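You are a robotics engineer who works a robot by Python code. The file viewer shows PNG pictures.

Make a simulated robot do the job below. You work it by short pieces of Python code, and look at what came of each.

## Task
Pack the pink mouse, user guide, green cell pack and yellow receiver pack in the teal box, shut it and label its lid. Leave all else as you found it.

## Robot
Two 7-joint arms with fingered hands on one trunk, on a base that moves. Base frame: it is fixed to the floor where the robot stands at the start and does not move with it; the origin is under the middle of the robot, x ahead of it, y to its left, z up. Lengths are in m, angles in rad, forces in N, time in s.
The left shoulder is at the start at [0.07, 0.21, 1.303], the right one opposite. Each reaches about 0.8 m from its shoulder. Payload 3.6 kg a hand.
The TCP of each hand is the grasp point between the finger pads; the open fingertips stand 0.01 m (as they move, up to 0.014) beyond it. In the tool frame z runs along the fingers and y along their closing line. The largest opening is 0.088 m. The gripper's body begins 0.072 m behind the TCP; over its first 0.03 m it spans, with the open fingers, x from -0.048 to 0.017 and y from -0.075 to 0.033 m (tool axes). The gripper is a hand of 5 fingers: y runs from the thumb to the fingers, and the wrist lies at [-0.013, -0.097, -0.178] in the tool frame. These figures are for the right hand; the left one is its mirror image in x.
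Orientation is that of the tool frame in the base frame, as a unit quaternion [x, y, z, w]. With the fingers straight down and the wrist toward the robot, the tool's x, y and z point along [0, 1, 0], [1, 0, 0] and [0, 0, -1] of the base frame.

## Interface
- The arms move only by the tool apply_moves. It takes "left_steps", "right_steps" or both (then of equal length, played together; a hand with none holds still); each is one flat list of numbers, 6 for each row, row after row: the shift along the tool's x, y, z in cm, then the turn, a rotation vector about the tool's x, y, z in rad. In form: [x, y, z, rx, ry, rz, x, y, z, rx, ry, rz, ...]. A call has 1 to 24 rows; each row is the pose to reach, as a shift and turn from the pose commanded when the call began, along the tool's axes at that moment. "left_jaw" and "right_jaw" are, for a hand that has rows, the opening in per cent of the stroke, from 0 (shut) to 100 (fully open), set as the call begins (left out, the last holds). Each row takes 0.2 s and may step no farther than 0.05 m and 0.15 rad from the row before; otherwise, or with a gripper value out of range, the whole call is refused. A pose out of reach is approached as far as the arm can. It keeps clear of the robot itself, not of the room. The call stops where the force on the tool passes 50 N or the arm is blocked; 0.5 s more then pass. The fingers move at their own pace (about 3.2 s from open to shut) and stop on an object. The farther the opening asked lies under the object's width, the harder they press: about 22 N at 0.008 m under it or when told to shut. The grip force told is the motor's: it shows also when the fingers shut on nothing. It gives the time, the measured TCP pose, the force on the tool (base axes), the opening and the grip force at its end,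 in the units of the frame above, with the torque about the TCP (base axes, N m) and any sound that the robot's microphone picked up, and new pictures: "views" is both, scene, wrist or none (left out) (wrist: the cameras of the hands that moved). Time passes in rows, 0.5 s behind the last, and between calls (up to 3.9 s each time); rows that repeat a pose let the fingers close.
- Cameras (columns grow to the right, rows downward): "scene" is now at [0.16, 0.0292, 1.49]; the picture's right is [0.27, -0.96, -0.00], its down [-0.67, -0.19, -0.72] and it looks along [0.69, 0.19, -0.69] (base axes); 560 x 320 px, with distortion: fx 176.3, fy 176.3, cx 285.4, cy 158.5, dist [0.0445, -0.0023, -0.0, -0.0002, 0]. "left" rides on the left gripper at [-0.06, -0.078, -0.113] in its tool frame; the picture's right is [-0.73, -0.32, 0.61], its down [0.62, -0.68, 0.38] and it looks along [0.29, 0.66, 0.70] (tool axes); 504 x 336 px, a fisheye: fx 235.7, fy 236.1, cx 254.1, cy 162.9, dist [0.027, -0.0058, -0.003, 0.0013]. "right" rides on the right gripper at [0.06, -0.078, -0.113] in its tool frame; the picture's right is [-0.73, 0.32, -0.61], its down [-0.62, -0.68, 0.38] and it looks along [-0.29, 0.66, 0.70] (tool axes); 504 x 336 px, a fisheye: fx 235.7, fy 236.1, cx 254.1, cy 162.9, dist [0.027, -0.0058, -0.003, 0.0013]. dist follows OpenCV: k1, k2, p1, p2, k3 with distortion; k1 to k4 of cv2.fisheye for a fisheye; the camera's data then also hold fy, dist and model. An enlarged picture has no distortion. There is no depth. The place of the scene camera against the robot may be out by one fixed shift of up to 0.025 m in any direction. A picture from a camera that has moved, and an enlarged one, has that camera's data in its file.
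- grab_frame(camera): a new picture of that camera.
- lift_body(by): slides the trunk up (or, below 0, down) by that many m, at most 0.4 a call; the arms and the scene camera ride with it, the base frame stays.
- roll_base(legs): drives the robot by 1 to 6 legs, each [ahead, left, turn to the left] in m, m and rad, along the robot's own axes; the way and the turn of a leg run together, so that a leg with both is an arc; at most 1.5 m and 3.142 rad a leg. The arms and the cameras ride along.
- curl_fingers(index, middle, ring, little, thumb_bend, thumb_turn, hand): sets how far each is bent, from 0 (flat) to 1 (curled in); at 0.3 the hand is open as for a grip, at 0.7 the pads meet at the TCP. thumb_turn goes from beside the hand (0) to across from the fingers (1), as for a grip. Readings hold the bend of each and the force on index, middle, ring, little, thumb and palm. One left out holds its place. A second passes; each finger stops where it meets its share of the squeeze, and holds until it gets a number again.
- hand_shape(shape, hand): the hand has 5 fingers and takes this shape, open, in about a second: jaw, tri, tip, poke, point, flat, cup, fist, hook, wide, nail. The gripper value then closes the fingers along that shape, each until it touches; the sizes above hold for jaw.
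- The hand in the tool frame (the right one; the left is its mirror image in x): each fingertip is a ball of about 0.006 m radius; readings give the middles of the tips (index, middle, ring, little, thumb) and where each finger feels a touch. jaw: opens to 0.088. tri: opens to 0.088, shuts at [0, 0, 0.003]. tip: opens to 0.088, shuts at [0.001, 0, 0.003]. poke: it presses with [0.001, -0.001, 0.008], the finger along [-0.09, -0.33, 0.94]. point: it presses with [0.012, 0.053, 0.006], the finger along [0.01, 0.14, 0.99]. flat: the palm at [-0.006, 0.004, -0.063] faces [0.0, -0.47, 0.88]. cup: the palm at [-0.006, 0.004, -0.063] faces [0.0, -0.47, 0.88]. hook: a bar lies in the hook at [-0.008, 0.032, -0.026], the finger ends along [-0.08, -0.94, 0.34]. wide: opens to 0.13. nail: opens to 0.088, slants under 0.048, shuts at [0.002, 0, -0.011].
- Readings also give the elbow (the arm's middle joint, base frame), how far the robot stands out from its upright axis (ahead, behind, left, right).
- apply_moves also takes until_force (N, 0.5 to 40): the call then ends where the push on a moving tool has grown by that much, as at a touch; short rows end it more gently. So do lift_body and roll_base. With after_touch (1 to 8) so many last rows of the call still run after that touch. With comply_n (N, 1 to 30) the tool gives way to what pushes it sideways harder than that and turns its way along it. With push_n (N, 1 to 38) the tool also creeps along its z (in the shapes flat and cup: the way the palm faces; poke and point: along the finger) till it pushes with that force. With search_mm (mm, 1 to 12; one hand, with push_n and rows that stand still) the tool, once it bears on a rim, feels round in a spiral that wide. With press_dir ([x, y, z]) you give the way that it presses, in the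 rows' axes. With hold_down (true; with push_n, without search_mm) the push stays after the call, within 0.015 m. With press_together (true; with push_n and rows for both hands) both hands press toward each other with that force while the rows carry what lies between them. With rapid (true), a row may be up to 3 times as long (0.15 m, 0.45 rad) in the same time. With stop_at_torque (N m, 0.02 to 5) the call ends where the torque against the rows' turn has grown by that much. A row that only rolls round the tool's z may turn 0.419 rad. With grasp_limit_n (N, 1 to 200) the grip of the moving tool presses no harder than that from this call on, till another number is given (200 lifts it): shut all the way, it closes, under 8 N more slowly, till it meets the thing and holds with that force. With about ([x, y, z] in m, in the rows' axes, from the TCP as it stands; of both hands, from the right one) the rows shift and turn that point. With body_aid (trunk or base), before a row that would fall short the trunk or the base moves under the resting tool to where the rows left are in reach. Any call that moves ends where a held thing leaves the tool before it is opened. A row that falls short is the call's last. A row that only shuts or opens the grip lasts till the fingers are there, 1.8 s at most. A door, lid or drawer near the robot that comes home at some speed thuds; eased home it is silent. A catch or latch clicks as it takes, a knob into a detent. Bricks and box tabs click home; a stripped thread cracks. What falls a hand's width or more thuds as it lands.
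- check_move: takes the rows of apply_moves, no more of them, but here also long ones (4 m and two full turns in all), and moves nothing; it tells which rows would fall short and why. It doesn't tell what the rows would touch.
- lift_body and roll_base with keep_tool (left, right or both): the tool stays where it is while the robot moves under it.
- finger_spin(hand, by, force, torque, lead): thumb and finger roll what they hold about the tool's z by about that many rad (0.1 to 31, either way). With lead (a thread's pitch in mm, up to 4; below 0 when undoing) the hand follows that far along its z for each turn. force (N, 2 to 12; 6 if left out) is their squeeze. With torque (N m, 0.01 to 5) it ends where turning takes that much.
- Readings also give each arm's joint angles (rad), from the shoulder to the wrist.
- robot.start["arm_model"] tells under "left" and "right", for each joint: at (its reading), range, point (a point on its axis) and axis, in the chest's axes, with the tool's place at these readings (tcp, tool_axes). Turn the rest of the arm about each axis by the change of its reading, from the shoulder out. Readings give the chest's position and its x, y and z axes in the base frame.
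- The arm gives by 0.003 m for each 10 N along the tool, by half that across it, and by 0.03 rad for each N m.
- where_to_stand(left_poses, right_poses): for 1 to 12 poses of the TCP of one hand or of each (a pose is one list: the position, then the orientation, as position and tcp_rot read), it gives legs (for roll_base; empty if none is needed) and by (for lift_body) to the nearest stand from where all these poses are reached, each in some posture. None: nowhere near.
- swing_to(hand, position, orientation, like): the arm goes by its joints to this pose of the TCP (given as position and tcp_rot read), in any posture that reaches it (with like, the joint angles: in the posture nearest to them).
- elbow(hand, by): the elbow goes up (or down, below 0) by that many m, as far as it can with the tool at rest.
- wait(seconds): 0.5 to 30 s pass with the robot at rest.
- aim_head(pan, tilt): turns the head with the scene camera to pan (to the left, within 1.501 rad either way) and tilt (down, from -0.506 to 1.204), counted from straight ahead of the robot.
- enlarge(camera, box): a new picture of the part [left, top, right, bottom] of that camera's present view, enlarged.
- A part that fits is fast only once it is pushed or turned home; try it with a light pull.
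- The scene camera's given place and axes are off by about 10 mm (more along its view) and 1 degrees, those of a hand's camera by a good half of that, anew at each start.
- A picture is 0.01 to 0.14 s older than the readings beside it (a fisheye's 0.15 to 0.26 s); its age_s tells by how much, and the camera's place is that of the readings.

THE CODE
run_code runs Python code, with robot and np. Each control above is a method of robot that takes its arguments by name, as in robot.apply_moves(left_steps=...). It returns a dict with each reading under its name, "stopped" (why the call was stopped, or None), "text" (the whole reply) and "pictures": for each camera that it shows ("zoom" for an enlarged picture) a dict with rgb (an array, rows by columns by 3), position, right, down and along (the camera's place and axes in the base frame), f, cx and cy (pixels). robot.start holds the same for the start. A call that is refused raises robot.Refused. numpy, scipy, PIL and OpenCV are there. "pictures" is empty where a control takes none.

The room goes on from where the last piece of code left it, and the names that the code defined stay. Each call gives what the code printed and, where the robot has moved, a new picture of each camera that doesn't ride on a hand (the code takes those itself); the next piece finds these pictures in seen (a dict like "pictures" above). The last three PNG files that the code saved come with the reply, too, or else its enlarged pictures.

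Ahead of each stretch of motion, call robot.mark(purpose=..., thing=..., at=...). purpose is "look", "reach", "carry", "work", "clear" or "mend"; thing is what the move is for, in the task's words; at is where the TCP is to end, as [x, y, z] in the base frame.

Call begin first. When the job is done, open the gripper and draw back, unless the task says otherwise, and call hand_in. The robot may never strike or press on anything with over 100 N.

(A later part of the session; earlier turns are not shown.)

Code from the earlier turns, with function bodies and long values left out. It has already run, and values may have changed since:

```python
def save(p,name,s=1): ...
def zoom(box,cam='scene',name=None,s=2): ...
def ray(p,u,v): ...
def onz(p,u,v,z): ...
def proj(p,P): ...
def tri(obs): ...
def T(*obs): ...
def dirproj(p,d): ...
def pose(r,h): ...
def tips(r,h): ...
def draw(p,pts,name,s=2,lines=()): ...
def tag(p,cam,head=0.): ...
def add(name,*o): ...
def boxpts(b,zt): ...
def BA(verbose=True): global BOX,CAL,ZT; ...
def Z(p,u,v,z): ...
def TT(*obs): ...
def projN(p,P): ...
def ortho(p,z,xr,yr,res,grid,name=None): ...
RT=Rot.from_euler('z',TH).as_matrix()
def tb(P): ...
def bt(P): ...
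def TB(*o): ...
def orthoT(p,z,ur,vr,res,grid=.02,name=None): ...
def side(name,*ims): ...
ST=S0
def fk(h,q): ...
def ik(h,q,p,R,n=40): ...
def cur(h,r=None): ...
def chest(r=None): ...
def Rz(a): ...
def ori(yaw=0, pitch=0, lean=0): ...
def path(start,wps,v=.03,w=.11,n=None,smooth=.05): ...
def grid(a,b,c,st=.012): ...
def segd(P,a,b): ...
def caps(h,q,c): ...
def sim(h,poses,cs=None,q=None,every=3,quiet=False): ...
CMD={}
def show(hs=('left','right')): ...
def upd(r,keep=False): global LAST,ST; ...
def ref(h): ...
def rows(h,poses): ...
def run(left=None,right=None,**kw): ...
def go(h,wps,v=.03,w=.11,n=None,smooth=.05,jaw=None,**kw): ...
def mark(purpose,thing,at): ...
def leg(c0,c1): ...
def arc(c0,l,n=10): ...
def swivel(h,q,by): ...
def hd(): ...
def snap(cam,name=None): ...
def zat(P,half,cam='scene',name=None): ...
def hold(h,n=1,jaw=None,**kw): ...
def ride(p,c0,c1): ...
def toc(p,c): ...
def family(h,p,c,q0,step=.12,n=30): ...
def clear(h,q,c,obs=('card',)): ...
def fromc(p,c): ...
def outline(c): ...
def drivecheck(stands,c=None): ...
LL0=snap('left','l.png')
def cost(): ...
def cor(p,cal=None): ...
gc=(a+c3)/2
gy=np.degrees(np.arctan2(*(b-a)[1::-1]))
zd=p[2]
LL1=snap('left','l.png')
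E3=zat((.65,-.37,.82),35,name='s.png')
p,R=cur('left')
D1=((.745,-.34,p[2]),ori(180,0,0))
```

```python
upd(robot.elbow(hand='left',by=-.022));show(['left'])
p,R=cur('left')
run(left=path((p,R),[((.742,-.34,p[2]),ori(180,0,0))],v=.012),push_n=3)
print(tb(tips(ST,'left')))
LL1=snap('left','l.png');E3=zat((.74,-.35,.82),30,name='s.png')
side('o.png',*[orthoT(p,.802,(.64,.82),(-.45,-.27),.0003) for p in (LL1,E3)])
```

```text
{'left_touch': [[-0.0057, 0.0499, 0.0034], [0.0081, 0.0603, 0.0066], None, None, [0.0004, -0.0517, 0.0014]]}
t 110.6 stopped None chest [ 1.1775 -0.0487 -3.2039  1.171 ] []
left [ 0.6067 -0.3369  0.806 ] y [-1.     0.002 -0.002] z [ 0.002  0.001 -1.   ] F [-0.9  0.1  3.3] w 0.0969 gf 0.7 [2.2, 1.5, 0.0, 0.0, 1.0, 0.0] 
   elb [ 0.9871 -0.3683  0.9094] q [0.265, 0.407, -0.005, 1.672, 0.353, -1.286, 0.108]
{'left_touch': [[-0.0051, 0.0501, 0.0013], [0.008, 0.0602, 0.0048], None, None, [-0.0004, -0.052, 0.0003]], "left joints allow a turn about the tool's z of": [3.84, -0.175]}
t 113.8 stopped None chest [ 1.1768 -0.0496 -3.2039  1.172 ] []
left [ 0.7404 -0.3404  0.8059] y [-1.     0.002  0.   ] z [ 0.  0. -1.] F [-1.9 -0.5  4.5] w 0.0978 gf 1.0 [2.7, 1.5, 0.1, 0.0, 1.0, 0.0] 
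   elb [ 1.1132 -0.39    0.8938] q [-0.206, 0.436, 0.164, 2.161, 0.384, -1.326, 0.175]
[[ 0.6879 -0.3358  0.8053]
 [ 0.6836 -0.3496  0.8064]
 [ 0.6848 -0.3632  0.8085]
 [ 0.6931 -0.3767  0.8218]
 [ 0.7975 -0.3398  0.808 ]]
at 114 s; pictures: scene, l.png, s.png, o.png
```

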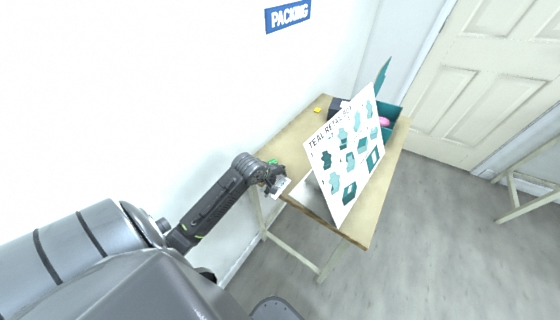

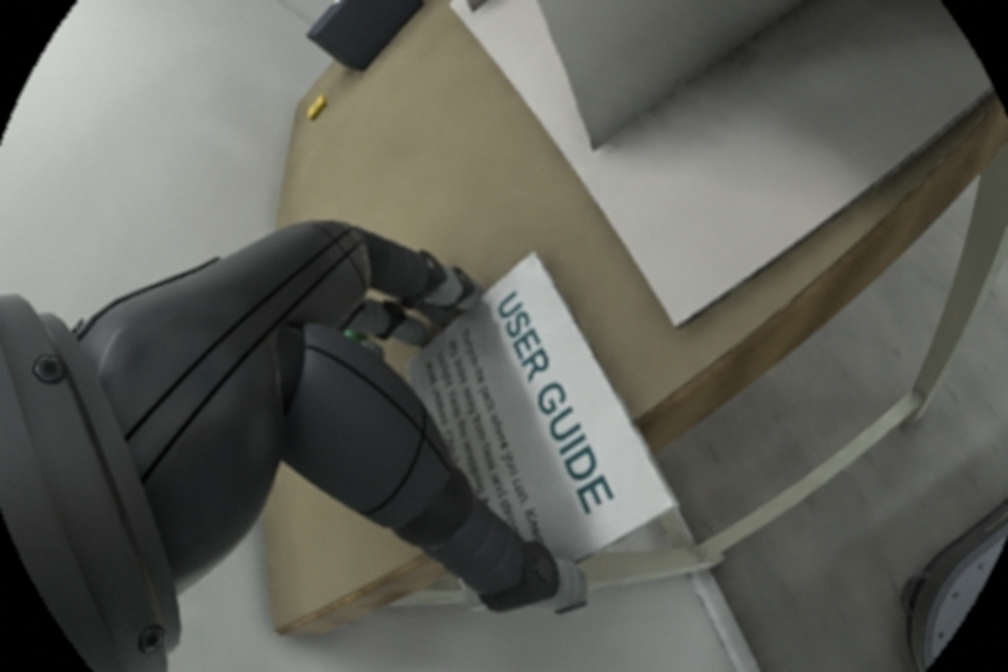

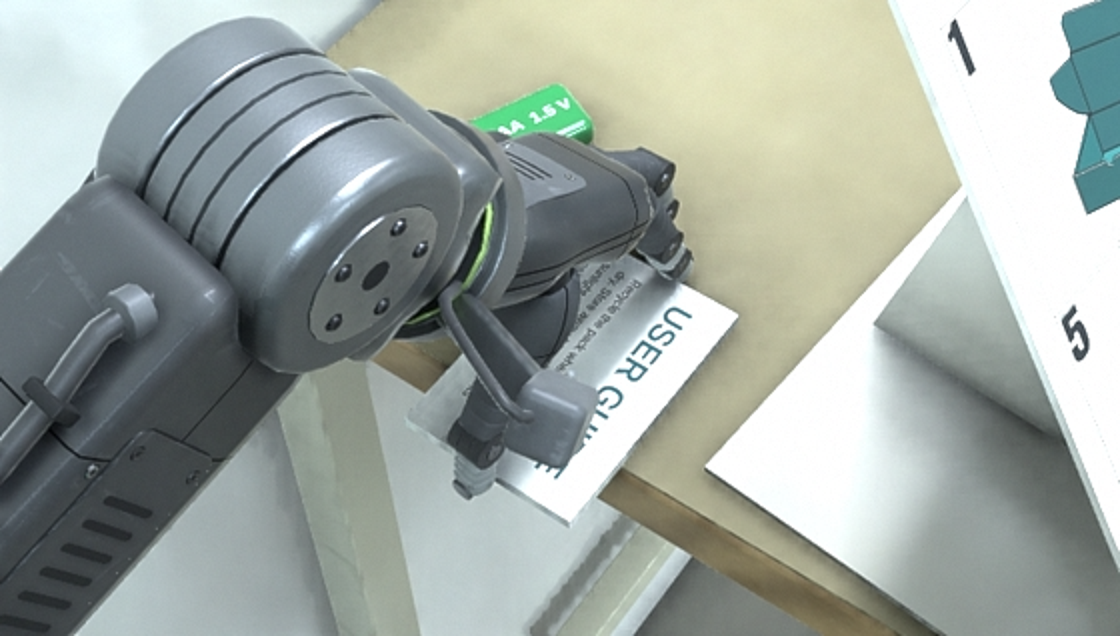

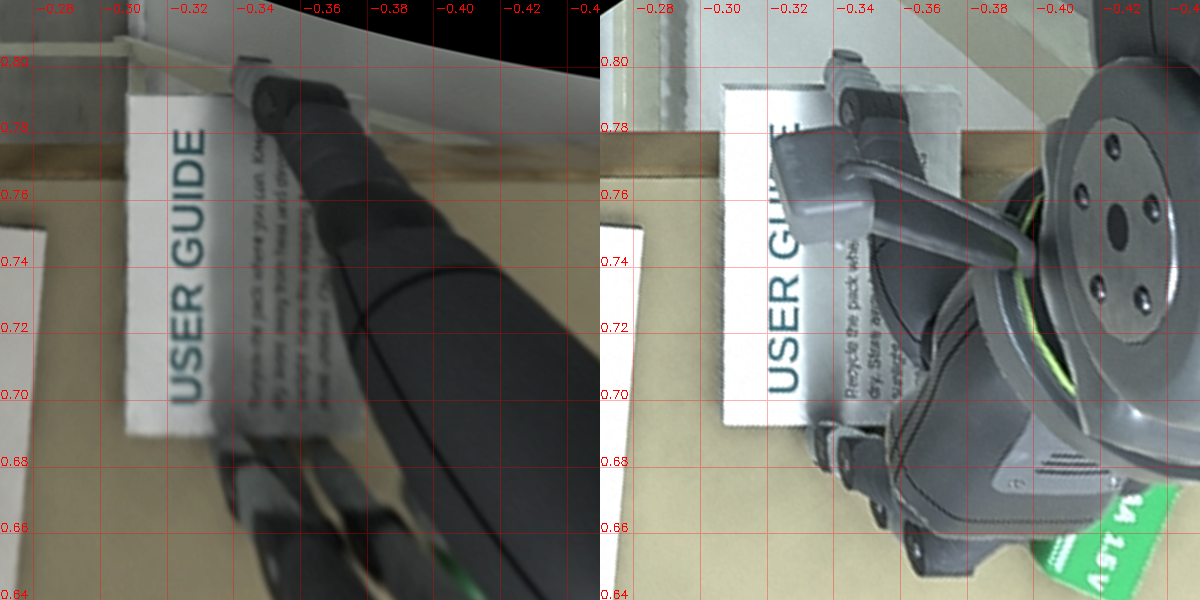

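```python
p,R=cur('left')
run(left=path((p,R),[(p+[.012,0,0],R)],n=3),push_n=3)
p,R=cur('left')
mark('reach','user guide',(.785,-.342,.802))
run(left=[(p+[0,0,.001],R)],left_jaw=88)
go('left',[((.765,-.342,.855),ori(180,15,0)),((.80,-.342,.862),ori(180,42,0))],w=.13)
upd(robot.hand_shape(shape='tri',hand='left'),keep=True)
P=path(cur('left'),[((.83,-.342,.825),ori(180,78,0)),((.822,-.342,.802),ori(180,90,0))],w=.13)
sim('left',P)
run(left=P,left_jaw=50)
LL1=snap('left','l.png');E3=zat((.78,-.35,.82),30,name='s.png')
print(tb(tips(ST,'left')))
```

```text
{'left_touch': [[-0.0056, 0.0498, 0.0028], [0.0078, 0.0598, 0.0063], None, None, [0.0002, -0.0524, 0.0009]], "left joints allow a turn about the tool's z of": [3.84, -0.175]}
t 114.8 stopped None chest [ 1.1768 -0.0496 -3.2039  1.172 ] []
left [ 0.7554 -0.3405  0.8062] y [-1.     0.002 -0.002] z [ 0.002  0.001 -1.   ] F [-1.3  0.8  3.8] w 0.0978 gf 0.8 [2.3, 1.3, 0.1, 0.0, 0.9, 0.0] 
   elb [ 1.1265 -0.3908  0.897 ] q [-0.25, 0.435, 0.182, 2.199, 0.387, -1.325, 0.178]
{'left_touch': [[-0.0049, 0.0542, 0.0055], None, None, None, None], "left joints allow a turn about the tool's z of": [3.84, -0.175]}
t 115.6 stopped None chest [ 1.1767 -0.0497 -3.2039  1.1721] []
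left [ 0.7551 -0.3404  0.8066] y [-1.     0.    -0.007] z [ 0.007 -0.    -1.   ] F [-0.   0.1  0.4] w 0.1032 gf 0.0 [0.2, 0.1, 0.0, 0.0, 0.1, 0.1] 
   elb [ 1.1281 -0.3985  0.899 ] q [-0.251, 0.466, 0.166, 2.197, 0.396, -1.319, 0.209]
{"left joints allow a turn about the tool's z of": [0.873, -0.349]}
t 118.6 stopped None chest [ 1.1774 -0.0496 -3.2039  1.1721] []
left [ 0.7959 -0.3424  0.8596] y [-0.747  0.002  0.665] z [-0.665 -0.    -0.747] F [ 0.5 -0.  -0.4] w 0.1136 gf 0.0 [0.0, 0.0, 0.1, 0.0, 0.0, 0.0] 
   elb [ 1.2788 -0.3498  0.9445] q [-0.785, 0.246, 0.311, 2.349, 0.3, -0.236, 0.089]
0 [ 0.799 -0.342  0.857] err0.000 q [-0.79  0.24  0.3   2.31  0.3  -0.14  0.08] elb [ 1.28 -0.35  0.94] {}
3 [ 0.816 -0.342  0.839] err0.000 q [-0.81  0.22  0.21  2.05  0.26  0.46  0.05] elb [ 1.29 -0.34  0.94] {}
6 [ 0.828 -0.342  0.818] err0.000 q [-0.66  0.2   0.14  1.68  0.21  1.02  0.07] elb [ 1.26 -0.33  0.92] {}
8 [ 0.822 -0.342  0.802] err0.000 q [-0.52  0.19  0.11  1.44  0.19  1.27  0.09] elb [ 1.22 -0.32  0.9 ] {}
{"left joints allow a turn about the tool's z of": [6.109, -1.571]}
t 122.0 stopped None chest [ 1.179  -0.049  -3.2039  1.1722] []
left [ 0.8201 -0.3444  0.801 ] y [-0.002  0.004  1.   ] z [-1.    -0.001 -0.002] F [0.1 0.2 1. ] w 0.0441 gf 0.1 [0.0, 0.1, 0.0, 0.1, 0.0, 0.1] 
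   elb [ 1.2171 -0.3309  0.9002] q [-0.524, 0.223, 0.082, 1.433, 0.229, 1.283, 0.058]
[[ 0.8162 -0.3374  0.8288]
 [ 0.8169 -0.3521  0.8291]
 [ 0.8653 -0.3654  0.7958]
 [ 0.8725 -0.3761  0.7936]
 [ 0.8164 -0.3441  0.7715]]
at 122 s; pictures: scene, l.png, s.png
```

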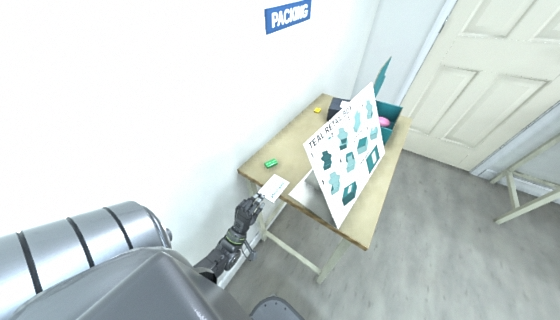

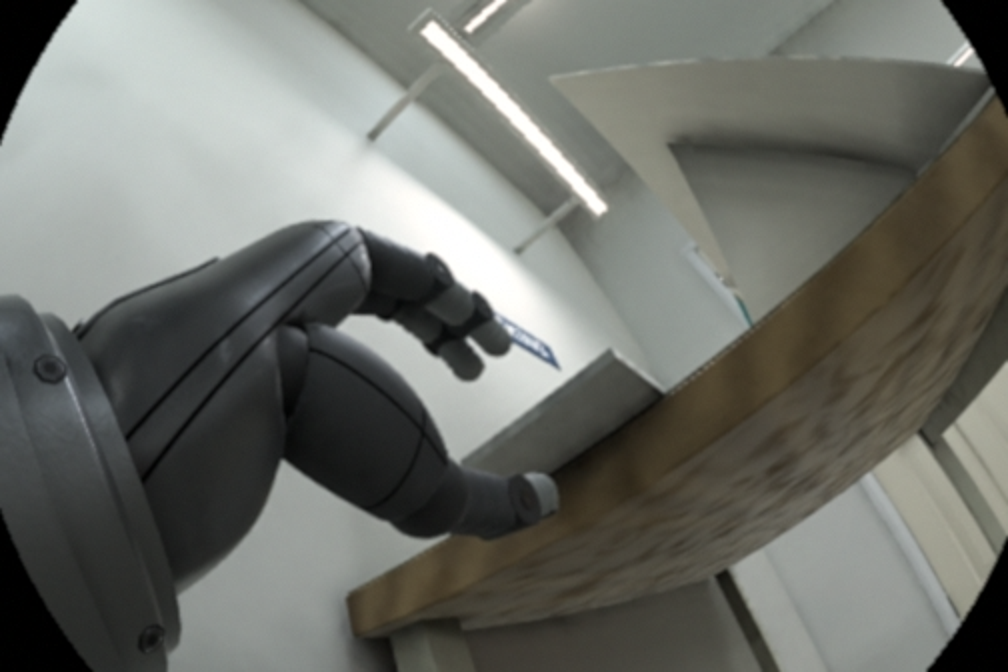

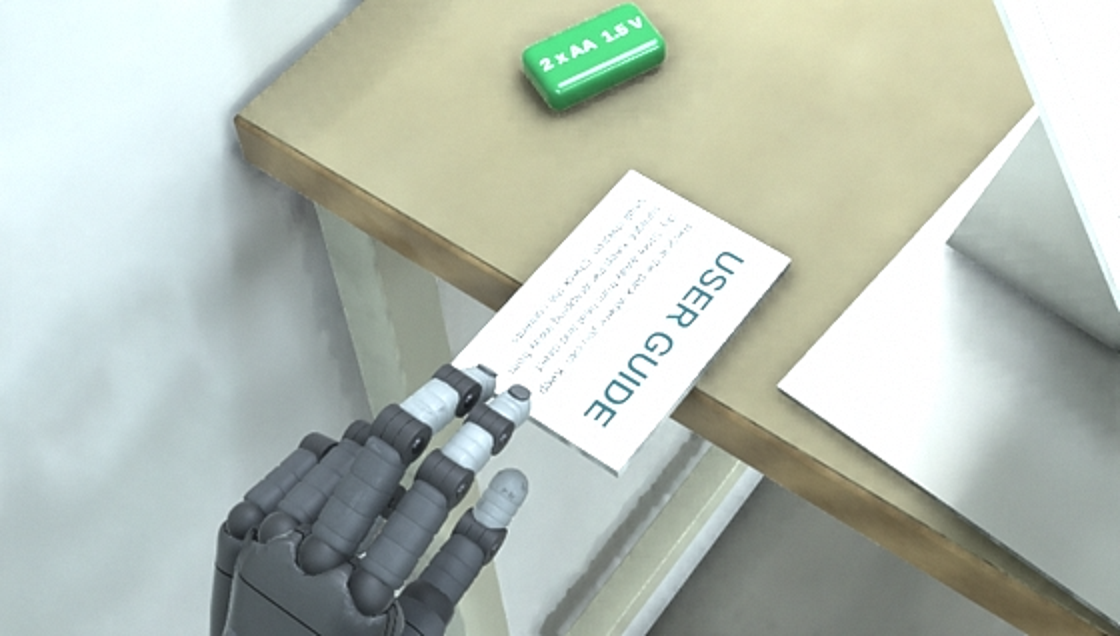

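```python
print([tb(Z(E3,u,v,.804)) for u,v in((619,471),(791,261),(632,169))])
CELLIMG=zat((.672,-.415,.81),12)
CMD.clear()
go('left',[((.786,-.342,.803),ori(180,90,0))],n=4,jaw=28)
hold('left',2,jaw=0,grasp_limit_n=7)
print(tb(tips(ST,'left')))
if ST['left_finger forces'][4]>2:
    mark('carry','user guide',(.228,-.143,.873))
    go('left',[((.79,-.342,.83),ori(180,90,0))],n=3)
LL1=snap('left','l.png');E3=zat((.76,-.35,.83),30,name='s.png')
```

```text
[array([ 0.8067, -0.3065,  0.804 ]), array([ 0.7077, -0.3057,  0.804 ]), array([ 0.7062, -0.376 ,  0.804 ])]
{"left joints allow a turn about the tool's z of": [6.109, -1.396]}
t 123.3 stopped None chest [ 1.1787 -0.0489 -3.2039  1.1722] []
left [ 0.7846 -0.34    0.8018] y [ 0.003 -0.003  1.   ] z [-1.     0.002  0.003] F [-0.3 -0.6  0.2] w 0.0244 gf 0.1 [0.0, 0.0, 0.1, 0.0, 0.0, 0.1] 
   elb [ 1.1909 -0.3304  0.8889] q [-0.431, 0.222, 0.068, 1.396, 0.227, 1.236, 0.056]
{'left_mean force': [0.21, 0.21, 0.44], 'left_touch': [[-0.0073, -0.0004, 0.0029], [0.0074, -0.0003, 0.0021], None, None, [0.0003, -0.0055, 0.0025]], 'right_mean force': [0.06, 0.01, -0.19], "left joints allow a turn about the tool's z of": [6.109, -1.396]}
t 125.3 stopped None chest [ 1.1789 -0.0489 -3.2039  1.1722] []
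left [ 0.785 -0.34   0.802] y [ 0.004 -0.006  1.   ] z [-1.    -0.001  0.004] F [0.  0.  0.6] w 0.0 gf 7.1 [7.3, 1.7, 0.0, 0.0, 7.8, 0.0] 
   elb [ 1.1909 -0.3304  0.8889] q [-0.433, 0.222, 0.068, 1.396, 0.227, 1.236, 0.058]
[[ 0.781  -0.3332  0.8059]
 [ 0.7828 -0.3486  0.807 ]
 [ 0.8348 -0.361   0.7963]
 [ 0.8408 -0.3696  0.795 ]
 [ 0.7822 -0.3401  0.7928]]
{'left_touch': [[-0.0062, -0.0011, 0.0042], [0.0078, 0.0018, 0.0032], None, None, [0.0001, -0.0037, 0.0027]], "left joints allow a turn about the tool's z of": [6.109, -1.396]}
t 126.5 stopped None chest [ 1.1788 -0.049  -3.2039  1.1722] []
left [ 0.7909 -0.3395  0.829 ] y [ 0.002 -0.002  1.   ] z [-1.     0.     0.002] F [-0.7 -0.5 -0.6] w 0.0 gf 6.9 [4.9, 2.8, 0.1, 0.0, 7.9, 0.0] 
   elb [ 1.2078 -0.3346  0.8961] q [-0.506, 0.225, 0.091, 1.552, 0.241, 1.15, 0.042]
at 127 s; pictures: scene, l.png, s.png
```

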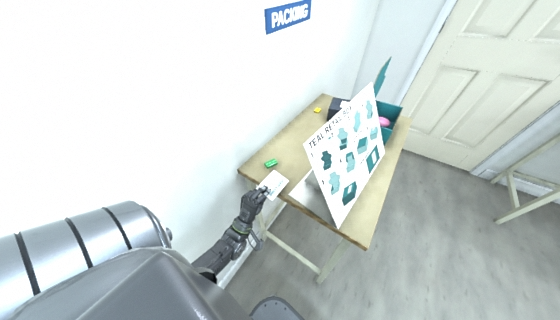

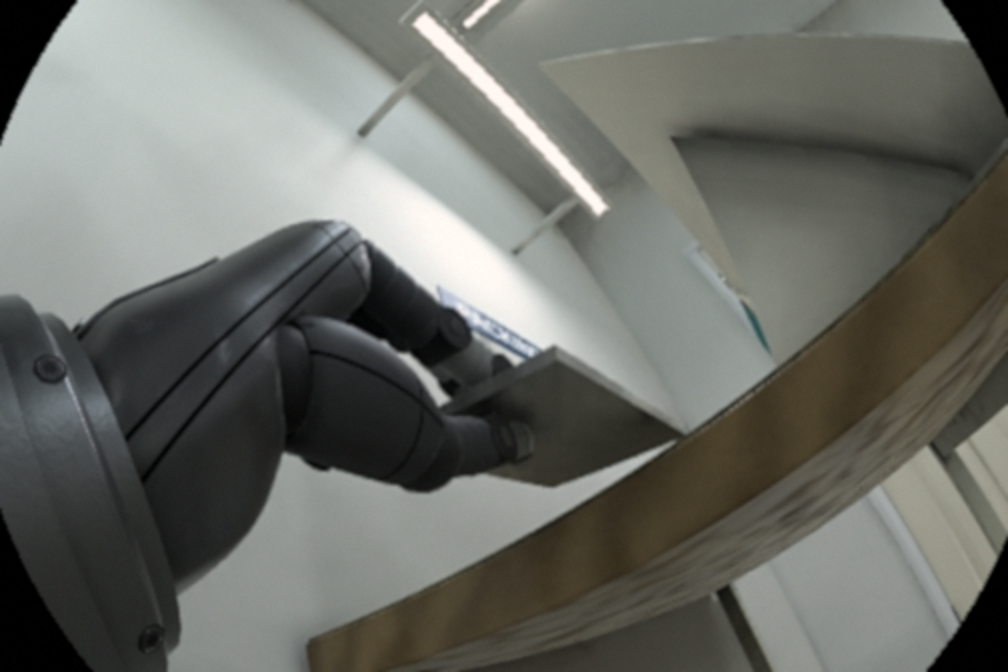

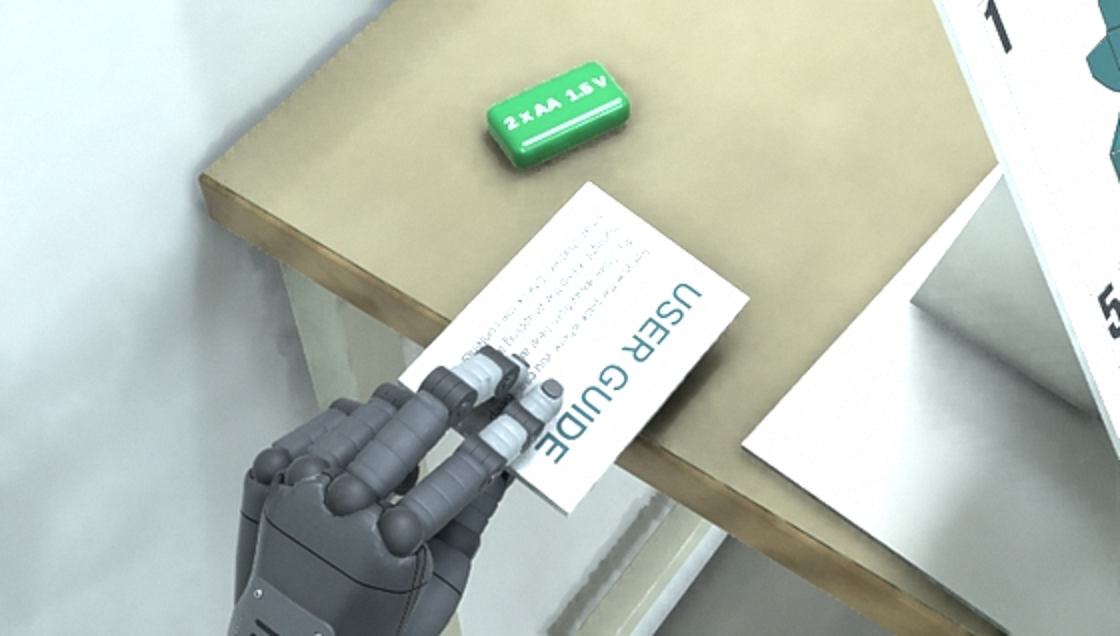

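```python
p,R=cur('left')
GT=[]
for a,b in(((567,512),(555,346)),((751,298),(682,429)),((588,181),(553,482))):
    X,e=TB((E3,*a),(LL1,*b));GT.append(R.T@(X-p));print(X,e,GT[-1])
c=chest()
P=path((p,R),[((.77,-.36,.90),ori(180,68,0)),((.70,-.36,.975),ori(180,45,0))])
q=sim('left',P)
c1=c+[0,0,0,.21];H=ride(P[-1],c,c1)
for cC in([.40,.52,np.radians(235),c1[3]],[.30,.50,np.radians(245),c1[3]]):
    cC=np.array(cC);H2=ride(H,c1,cC);print(H2[0])
    sim('left',path(H2,[((.23,-.09,1.0),ori(270,30,0)),((.23,-.143,.875),None)]),cC,q)
```

```text
[ 0.8126 -0.3075  0.8224] [0.0002 0.0002] [-0.032  -0.0067 -0.0216]
[ 0.712  -0.3064  0.822 ] [0.0012 0.0012] [-0.0331 -0.0072  0.079 ]
[ 0.7106 -0.3739  0.8363] [0.0005 0.0005] [0.0344 0.0073 0.0803]
0 [ 0.789 -0.342  0.837] err0.000 q [-0.53  0.24  0.1   1.62  0.25  1.07  0.04] elb [ 1.22 -0.34  0.9 ] {}
3 [ 0.774 -0.356  0.885] err0.000 q [-0.68  0.28  0.22  2.02  0.35  0.53  0.02] elb [ 1.25 -0.36  0.93] {}
6 [ 0.737 -0.36   0.935] err0.000 q [-0.59  0.29  0.36  2.3   0.43 -0.14  0.01] elb [ 1.23 -0.36  0.91] {}
9 [ 0.7   -0.36   0.975] err0.000 q [-0.32  0.36  0.39  2.39  0.42 -0.72  0.1 ] elb [ 1.15 -0.38  0.9 ] {}
[ 0.4158 -0.0507  1.185 ]
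0 [ 0.408 -0.052  1.177] err0.000 q [-0.29  0.32  0.36  2.38  0.35 -0.74  0.11] elb [0.65 0.33 1.1 ] {}
3 [ 0.356 -0.063  1.125] err0.000 q [-0.14  0.02  0.19  2.23 -0.05 -0.76  0.11] elb [0.55 0.35 1.07] {}
6 [ 0.302 -0.075  1.072] err0.000 q [-0.   -0.29  0.18  1.99 -0.45 -0.65  0.17] elb [0.45 0.37 1.09] {}
9 [ 0.249 -0.086  1.018] err0.000 q [ 0.15 -0.4   0.18  1.64 -1.01 -0.62  0.64] elb [0.4  0.35 1.1 ] {}
12 [ 0.23  -0.11   0.954] err0.000 q [ 0.28 -0.33  0.22  1.26 -1.33 -0.59  1.08] elb [0.39 0.31 1.11] {}
15 [ 0.23  -0.138  0.886] err0.000 q [ 0.45 -0.17  0.14  0.75 -1.62 -0.59  1.64] elb [0.4  0.24 1.12] {'box': (0.032, 'wrist')}
16 [ 0.23  -0.143  0.875] err0.000 q [ 0.51 -0.13  0.09  0.62 -1.67 -0.61  1.77] elb [0.4  0.22 1.13] {'lid': (0.057, 'palm'), 'box': (0.021, 'wrist')}
[ 0.4146 -0.0593  1.185 ]
0 [ 0.407 -0.061  1.177] err0.000 q [-0.29  0.32  0.36  2.38  0.36 -0.73  0.1 ] elb [0.58 0.36 1.1 ] {}
3 [ 0.355 -0.069  1.125] err0.000 q [-0.18  0.06  0.18  2.27  0.02 -0.76  0.09] elb [0.5  0.36 1.08] {}
6 [ 0.301 -0.078  1.072] err0.000 q [-0.1  -0.21  0.12  2.07 -0.31 -0.67  0.12] elb [0.41 0.37 1.08] {}
9 [ 0.249 -0.087  1.018] err0.000 q [ 0.01 -0.4   0.13  1.79 -0.73 -0.57  0.36] elb [0.35 0.37 1.1 ] {}
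12 [ 0.23  -0.11   0.954] err0.000 q [ 0.13 -0.39  0.22  1.46 -1.05 -0.44  0.71] elb [0.33 0.34 1.1 ] {}
15 [ 0.23  -0.138  0.886] err0.000 q [ 0.28 -0.3   0.3   1.04 -1.62 -0.33  1.36] elb [0.34 0.28 1.11] {'box': (0.032, 'wrist')}
16 [ 0.23  -0.143  0.875] err0.000 q [ 0.31 -0.25  0.25  0.95 -1.69 -0.36  1.5 ] elb [0.35 0.27 1.11] {'lid': (0.057, 'palm'), 'box': (0.021, 'wrist')}
at 127 s; pictures: none, as the robot has not moved
```

```python
run(left=P)
if not ST['stopped']:
    upd(robot.lift_body(by=.21));show(['left'])
if not ST['stopped'] and ST['left_finger forces'][4]>2:
    legs=drivecheck([(1.13,.36,185),(.21,.46,245)])
    r=upd(robot.roll_base(legs=legs));show();print([l for l in r['text'].split('\n') if 'cut' in l])
LL1=snap('left','l.png');E3=zat((.2,-.14,.95),60,name='s.png')
```

```text
{'left_touch': [[-0.0065, 0.0001, 0.004], [0.0083, 0.0022, 0.003], None, None, [-0.0006, -0.004, 0.0027]], "left joints allow a turn about the tool's z of": [0.873, -0.524]}
t 129.2 stopped None chest [ 1.1785 -0.0492 -3.2039  1.1722] []
left [ 0.7008 -0.3582  0.9733] y [-0.705 -0.004  0.709] z [-0.709  0.004 -0.705] F [ 0.3 -1.  -0.3] w 0.0 gf 7.1 [5.3, 2.9, 0.1, 0.0, 8.3, 0.1] 
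   elb [ 1.154  -0.3817  0.9006] q [-0.339, 0.372, 0.394, 2.398, 0.415, -0.7, 0.122]
{'left_touch': [[-0.0069, -0.0005, 0.0032], [0.0079, 0.0026, 0.003], None, None, [-0.0013, -0.0039, 0.0026]]}
t 132.5 stopped None chest [ 1.1776 -0.0508 -3.2039  1.3822] []
left [ 0.6998 -0.3592  1.1819] y [-0.705 -0.004  0.709] z [-0.709  0.004 -0.705] F [-0.6 -0.1 -0.3] w 0.0 gf 7.0 [4.9, 2.9, 0.1, 0.0, 8.0, 0.1] 
   elb [ 1.1545 -0.3758  1.1054] q [-0.332, 0.356, 0.4, 2.395, 0.429, -0.703, 0.096]
[ 0.042 -0.412  0.15 ] {'table': 0.178, 'blue': 1.207, 'cab': 0.087, 'conv': 0.254, 'wall': 0.244, 'carton': 0.758}
[ 0.729 -0.638  1.047] {'table': 0.191, 'blue': 0.349, 'cab': 0.166, 'conv': 0.224, 'wall': 0.656, 'carton': 0.456}
{'left_touch': [[-0.0076, 0.0001, 0.0047], [0.0076, 0.0024, 0.0023], None, None, [-0.0005, -0.0032, 0.0027]], 'cut short': 'leg 2'}
t 140.2 stopped None chest [ 0.2096  0.4284 -1.9849  1.3822] []
left [ 0.3348 -0.1254  1.1831] y [-0.24  -0.663  0.709] z [-0.251 -0.663 -0.705] F [-1.1 -0.2 -0.2] w 0.0 gf 7.5 [5.1, 2.9, 0.0, 0.0, 8.2, 0.0] 
   elb [0.5117 0.2988 1.1075] q [-0.33, 0.356, 0.4, 2.396, 0.429, -0.705, 0.096]
right [-0.2404  0.1221  1.1592] y [-0.337 -0.767  0.547] z [-0.221 -0.5   -0.837] F [0.2 0.2 0.1] w 0.0668 gf 0.1 [0.0, 0.0, 0.0, 0.0, 0.0, 0.1] 
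   elb [-0.1152  0.5351  1.1061] q [-0.225, 0.415, 0.22, 2.424, 0.318, -0.991, 0.208]
['cut short: leg 2']
at 140 s; pictures: scene, l.png, s.png
```

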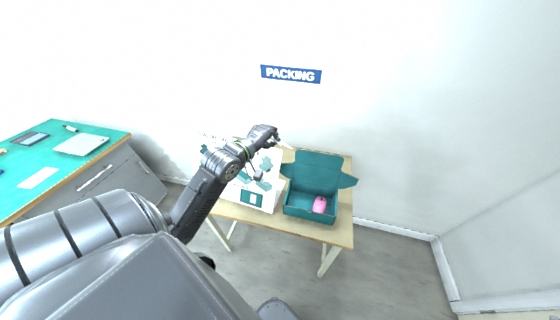

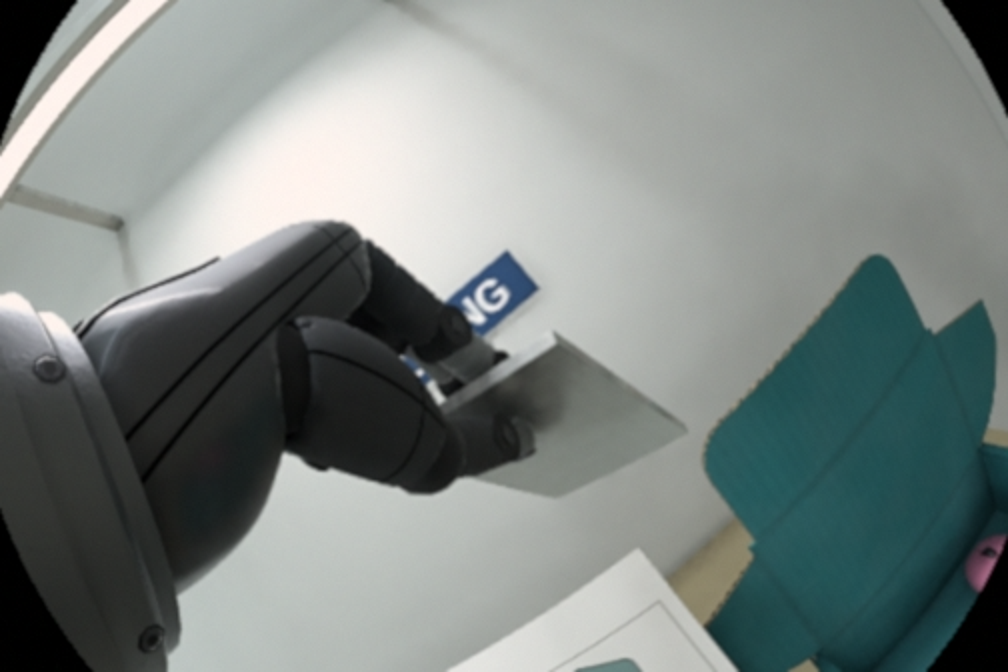

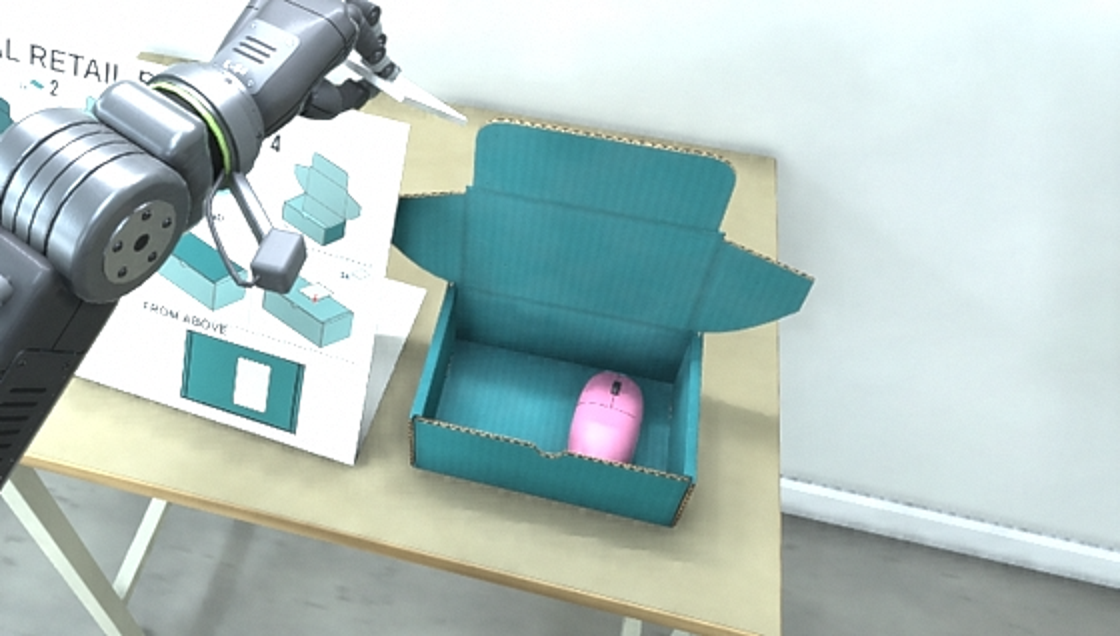

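```python
FR=zat((.19,-.17,.96),30,name='front.png')
def onv(p,u,v,vv):
    o,d=ray(cor(p),(u-.5)/2,(v-.5)/2);o=tb(o);d=d@RT;return o+d*(vv-o[1])/d[1]
print('box',tb(Z(E3,412,414,.882)),tb(Z(E3,697,482,.882)),'mouse',tb(Z(E3,569,440,.818)))
Rp=ori(270,33)@Rz(np.radians(-12))
P=path(cur('left'),[((.25,-.085,1.10),ori(264,38)@Rz(np.radians(-8))),((.232,-.128,.97),Rp),((.232,-.143,.886),None)])
sim('left',P)
run(left=P)
LL1=snap('left','l.png');E3=zat((.2,-.14,.9),40,name='s.png')
```

```text
box [ 0.3015 -0.0717  0.882 ] [ 0.081  -0.0691  0.882 ] mouse [ 0.1762 -0.114   0.818 ]
0 [ 0.327 -0.122  1.175] err0.000 q [-0.31  0.28  0.36  2.41  0.34 -0.73  0.1 ] elb [0.49 0.3  1.1 ] {}
3 [ 0.277 -0.098  1.126] err0.000 q [-0.29 -0.16  0.17  2.39 -0.15 -0.73  0.1 ] elb [0.36 0.35 1.08] {}
6 [ 0.245 -0.096  1.066] err0.000 q [-0.28 -0.4   0.12  2.19 -0.54 -0.56  0.29] elb [0.29 0.37 1.1 ] {}
9 [ 0.235 -0.12   0.994] err0.000 q [-0.18 -0.4   0.18  1.9  -0.87 -0.46  0.67] elb [0.28 0.35 1.1 ] {}
12 [ 0.232 -0.137  0.92 ] err0.000 q [-0.07 -0.4   0.3   1.58 -1.29 -0.31  1.12] elb [0.27 0.32 1.09] {}
14 [ 0.232 -0.143  0.886] err0.000 q [-0.02 -0.36  0.33  1.41 -1.63 -0.29  1.5 ] elb [0.28 0.3  1.09] {'box': (0.027, 'wrist')}
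{'left_touch': [[-0.0063, 0.0002, 0.0042], [0.0078, 0.0007, 0.0035], None, None, [-0.0013, -0.0052, 0.0031]], "left joints allow a turn about the tool's z of": [2.443, -1.047]}
t 143.6 stopped None chest [ 0.2091  0.4285 -1.9849  1.382 ] []
left [ 0.2332 -0.1434  0.8858] y [ 0.206 -0.822  0.531] z [ 0.    -0.543 -0.84 ] F [-0.7 -0.5 -0.2] w 0.0 gf 7.0 [6.1, 2.5, 0.0, 0.0, 8.8, 0.1] 
   elb [0.4165 0.2382 1.0821] q [-0.007, 0.223, -0.405, 1.417, -1.096, -0.873, 1.714]
at 144 s; pictures: scene, front.png, l.png, s.png
```

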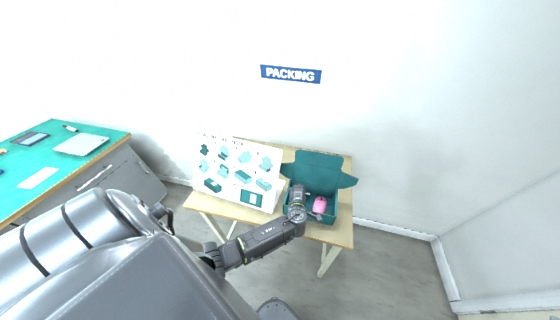

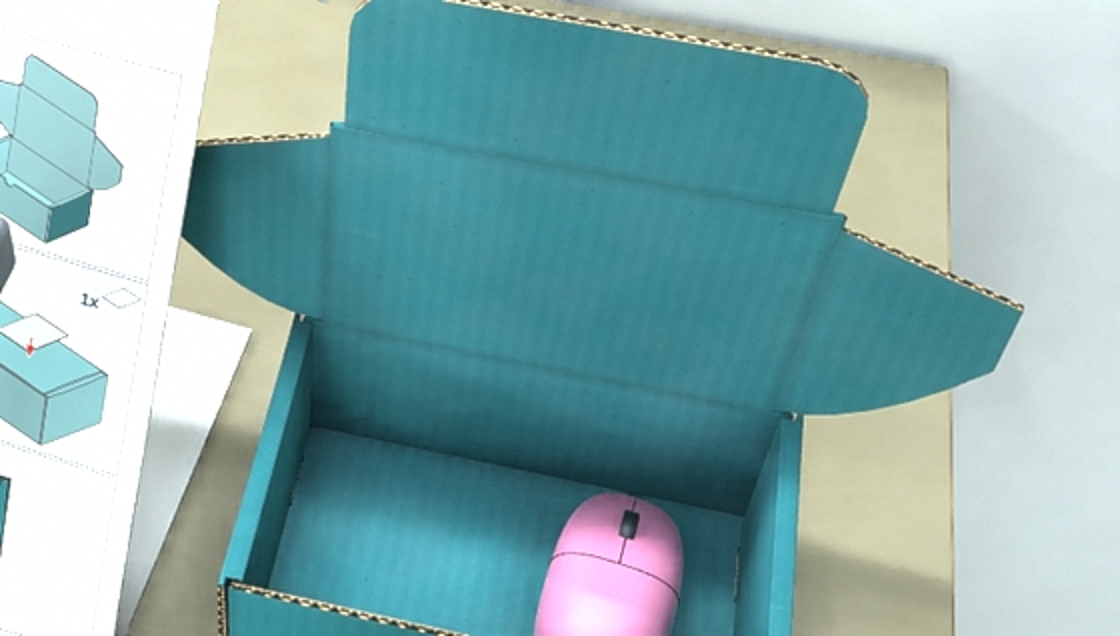

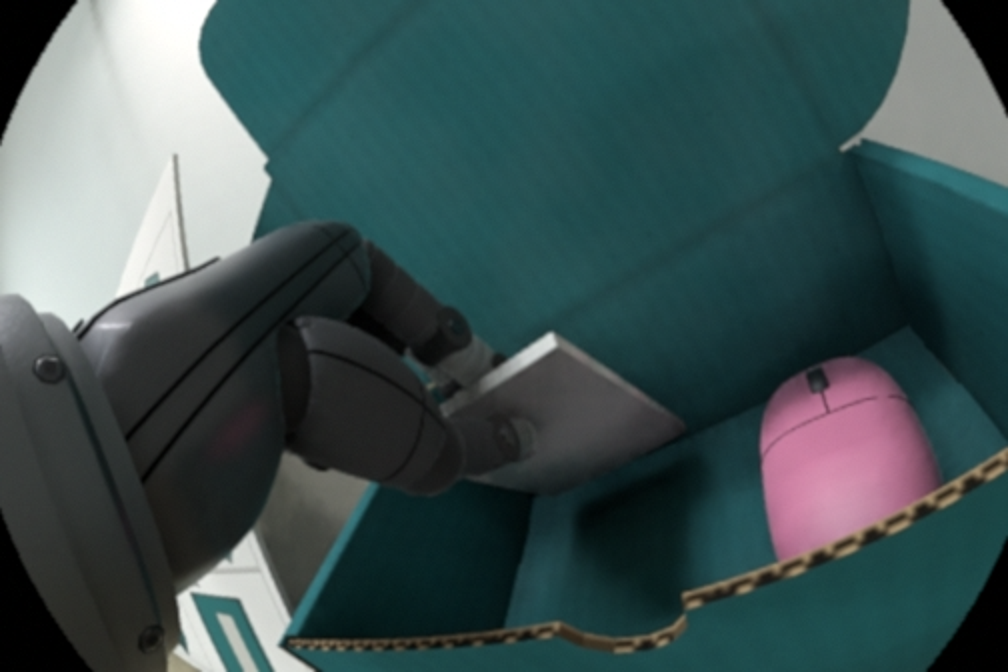

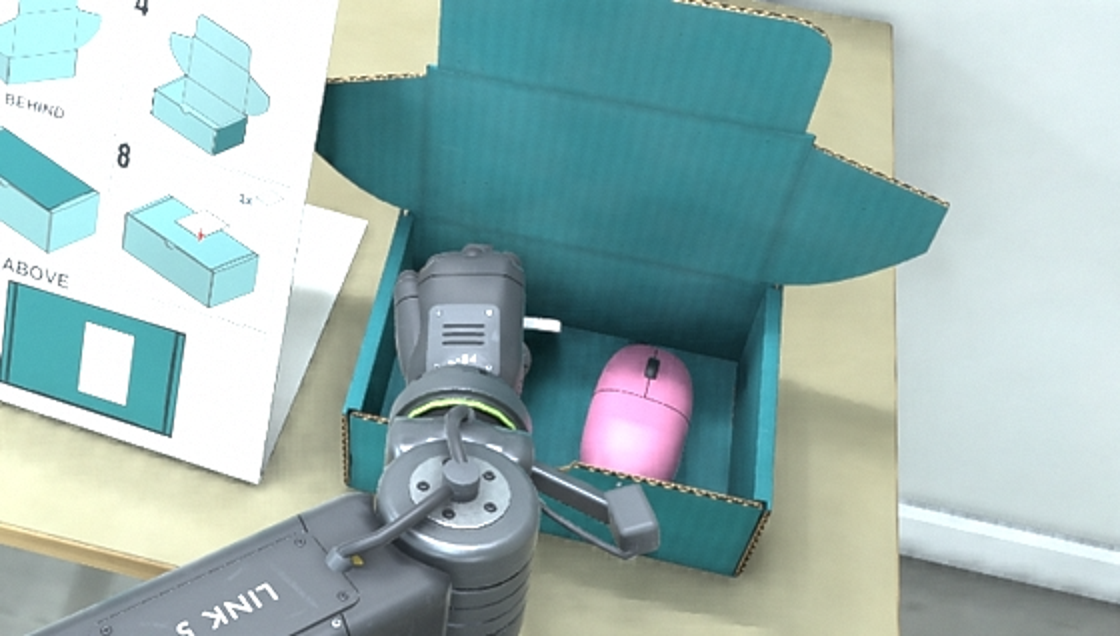

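```python
go('left',[((.233,-.145,.8725),Rp)],n=3)
mark('clear','user guide',(.25,-.06,1.0))
hold('left',1,jaw=50)
go('left',[((.233,-.112,.898),Rp),((.235,-.09,.95),None),((.25,-.075,1.05),ori(262,30))],v=.025)
LL1=snap('left','l.png');E3=zat((.2,-.14,.9),40,name='s.png')
```

```text
{'left_touch': [[-0.007, -0.0002, 0.004], [0.0079, 0.0021, 0.0029], None, None, [-0.0008, -0.0053, 0.0035]], "left joints allow a turn about the tool's z of": [2.443, -1.222]}
t 144.8 stopped None chest [ 0.2092  0.4286 -1.9849  1.382 ] []
left [ 0.234  -0.1447  0.8732] y [ 0.206 -0.821  0.532] z [-0.002 -0.544 -0.839] F [ 0.   0.1 -0.1] w 0.0 gf 7.0 [5.9, 2.9, 0.0, 0.1, 8.6, 0.0] 
   elb [0.4127 0.2333 1.0778] q [0.009, 0.215, -0.408, 1.356, -1.131, -0.855, 1.766]
{'left_mean force': [0.18, 0.2, -0.08], 'right_mean force': [0.2, -0.15, -0.24], "left joints allow a turn about the tool's z of": [2.443, -1.222]}
t 146.8 stopped None chest [ 0.2092  0.4284 -1.9849  1.382 ] []
left [ 0.2341 -0.1447  0.873 ] y [ 0.207 -0.822  0.53 ] z [ 0.003 -0.541 -0.841] F [-0.5  0.3 -0.6] w 0.0464 gf 0.0 [0.0, 0.0, 0.1, 0.1, 0.1, 0.0] 
   elb [0.4127 0.2333 1.0778] q [0.009, 0.215, -0.408, 1.356, -1.131, -0.855, 1.766]
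{"left joints allow a turn about the tool's z of": [4.538, -1.047]}
t 150.0 stopped None chest [ 0.2098  0.4287 -1.9849  1.3821] []
left [ 0.2494 -0.0764  1.051 ] y [-0.119 -0.856  0.503] z [-0.07  -0.499 -0.864] F [-0.2 -0.8  0.3] w 0.0449 gf 0.1 [0.1, 0.1, 0.1, 0.0, 0.0, 0.1] 
   elb [0.5324 0.2535 1.1167] q [-0.232, 0.562, -0.363, 2.265, -0.538, -1.079, 1.052]
at 150 s; pictures: scene, l.png, s.png
```

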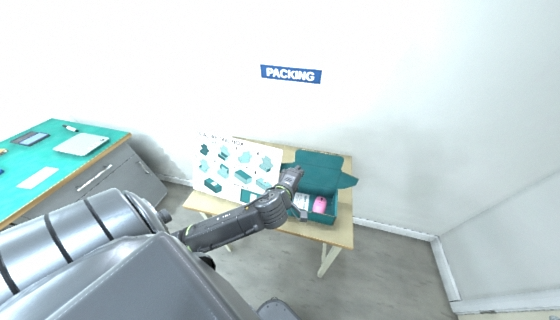

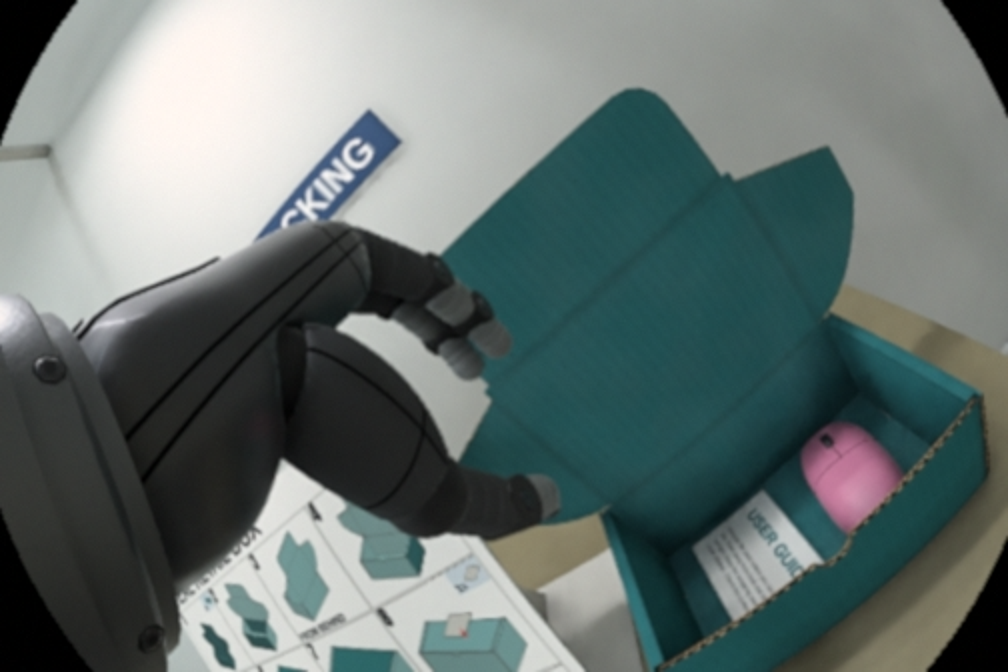

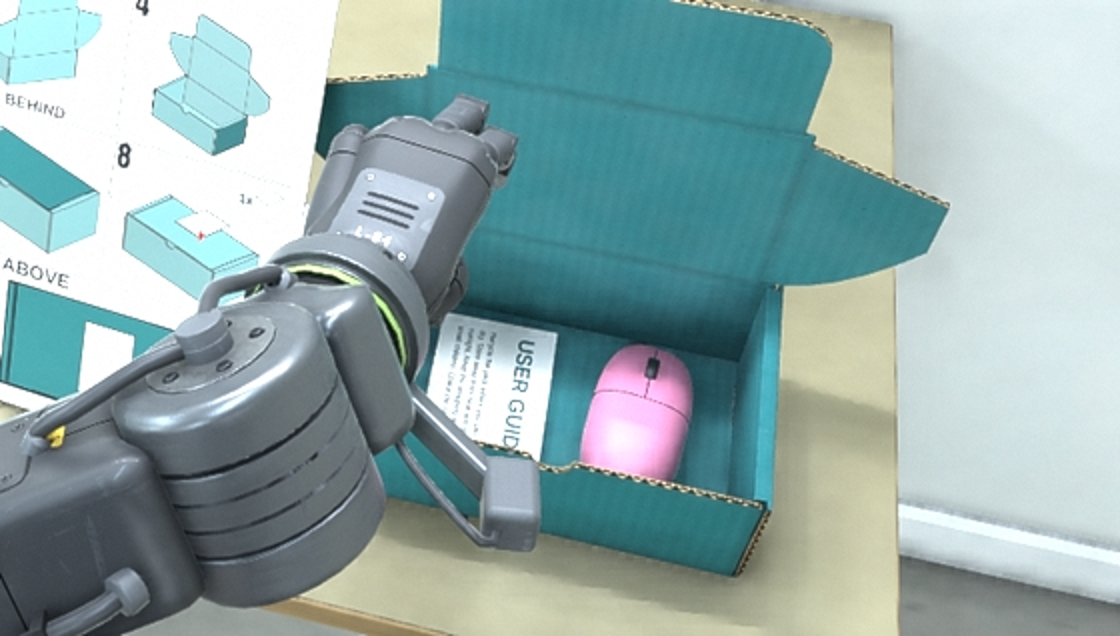

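```python
side('o.png',orthoT(CELLIMG,.8145,(.62,.73),(-.47,-.37),.0002,.01),orthoT(CELLIMG,.807,(.62,.73),(-.47,-.37),.0002,.01))
c=chest();cB=np.array([1.13,-.03,np.radians(187),c[3]])
LA=((.68,-.40,1.125),ori(228,15));
P=path(cur('left'),[((.33,-.06,1.11),ori(275,22)),ride(LA,cB,c)])
q=sim('left',P)
q=sim('left',path(LA,[((.673,-.416,.95),ori(246,0)),((.673,-.416,.812),None)]),cB,q)
```

```text
0 [ 0.259 -0.075  1.058] err0.000 q [-0.24  0.57 -0.34  2.29 -0.51 -1.12  1.04] elb [0.53 0.25 1.12] {}
3 [ 0.317 -0.063  1.1  ] err0.000 q [-0.28  0.63 -0.16  2.48 -0.31 -1.4   0.99] elb [0.55 0.25 1.13] {}
6 [ 0.31  -0.115  1.12 ] err0.000 q [ 0.05 -0.15  0.17  2.32 -0.48 -1.41  0.24] elb [0.32 0.26 1.08] {}
8 [ 0.298 -0.147  1.125] err0.000 q [ 0.22 -0.27  0.23  2.17 -0.62 -1.41  0.19] elb [0.27 0.23 1.1 ] {}
0 [ 0.68  -0.401  1.114] err0.000 q [ 0.22 -0.27  0.24  2.15 -0.63 -1.39  0.22] elb [ 0.99 -0.18  1.1 ] {}
3 [ 0.677 -0.408  1.042] err0.000 q [ 0.21 -0.29  0.31  1.95 -0.68 -1.31  0.39] elb [ 0.99 -0.18  1.1 ] {}
6 [ 0.674 -0.414  0.969] err0.000 q [ 0.25 -0.29  0.4   1.7  -0.72 -1.24  0.58] elb [ 0.98 -0.18  1.1 ] {'card': (0.042, 'fore')}
9 [ 0.673 -0.416  0.895] err0.000 q [ 0.25 -0.25  0.44  1.45 -0.75 -1.07  0.74] elb [ 0.98 -0.2   1.1 ] {'card': (0.017, 'fore')}
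12 [ 0.673 -0.416  0.823] err0.000 q [ 0.28 -0.18  0.46  1.14 -0.82 -0.88  0.94] elb [ 0.98 -0.22  1.1 ] {'card': (0.03, 'fore')}
13 [ 0.673 -0.416  0.812] err0.000 q [ 0.29 -0.17  0.46  1.08 -0.84 -0.84  0.98] elb [ 0.97 -0.22  1.1 ] {'card': (0.034, 'fore')}
at 150 s; pictures: o.png
```

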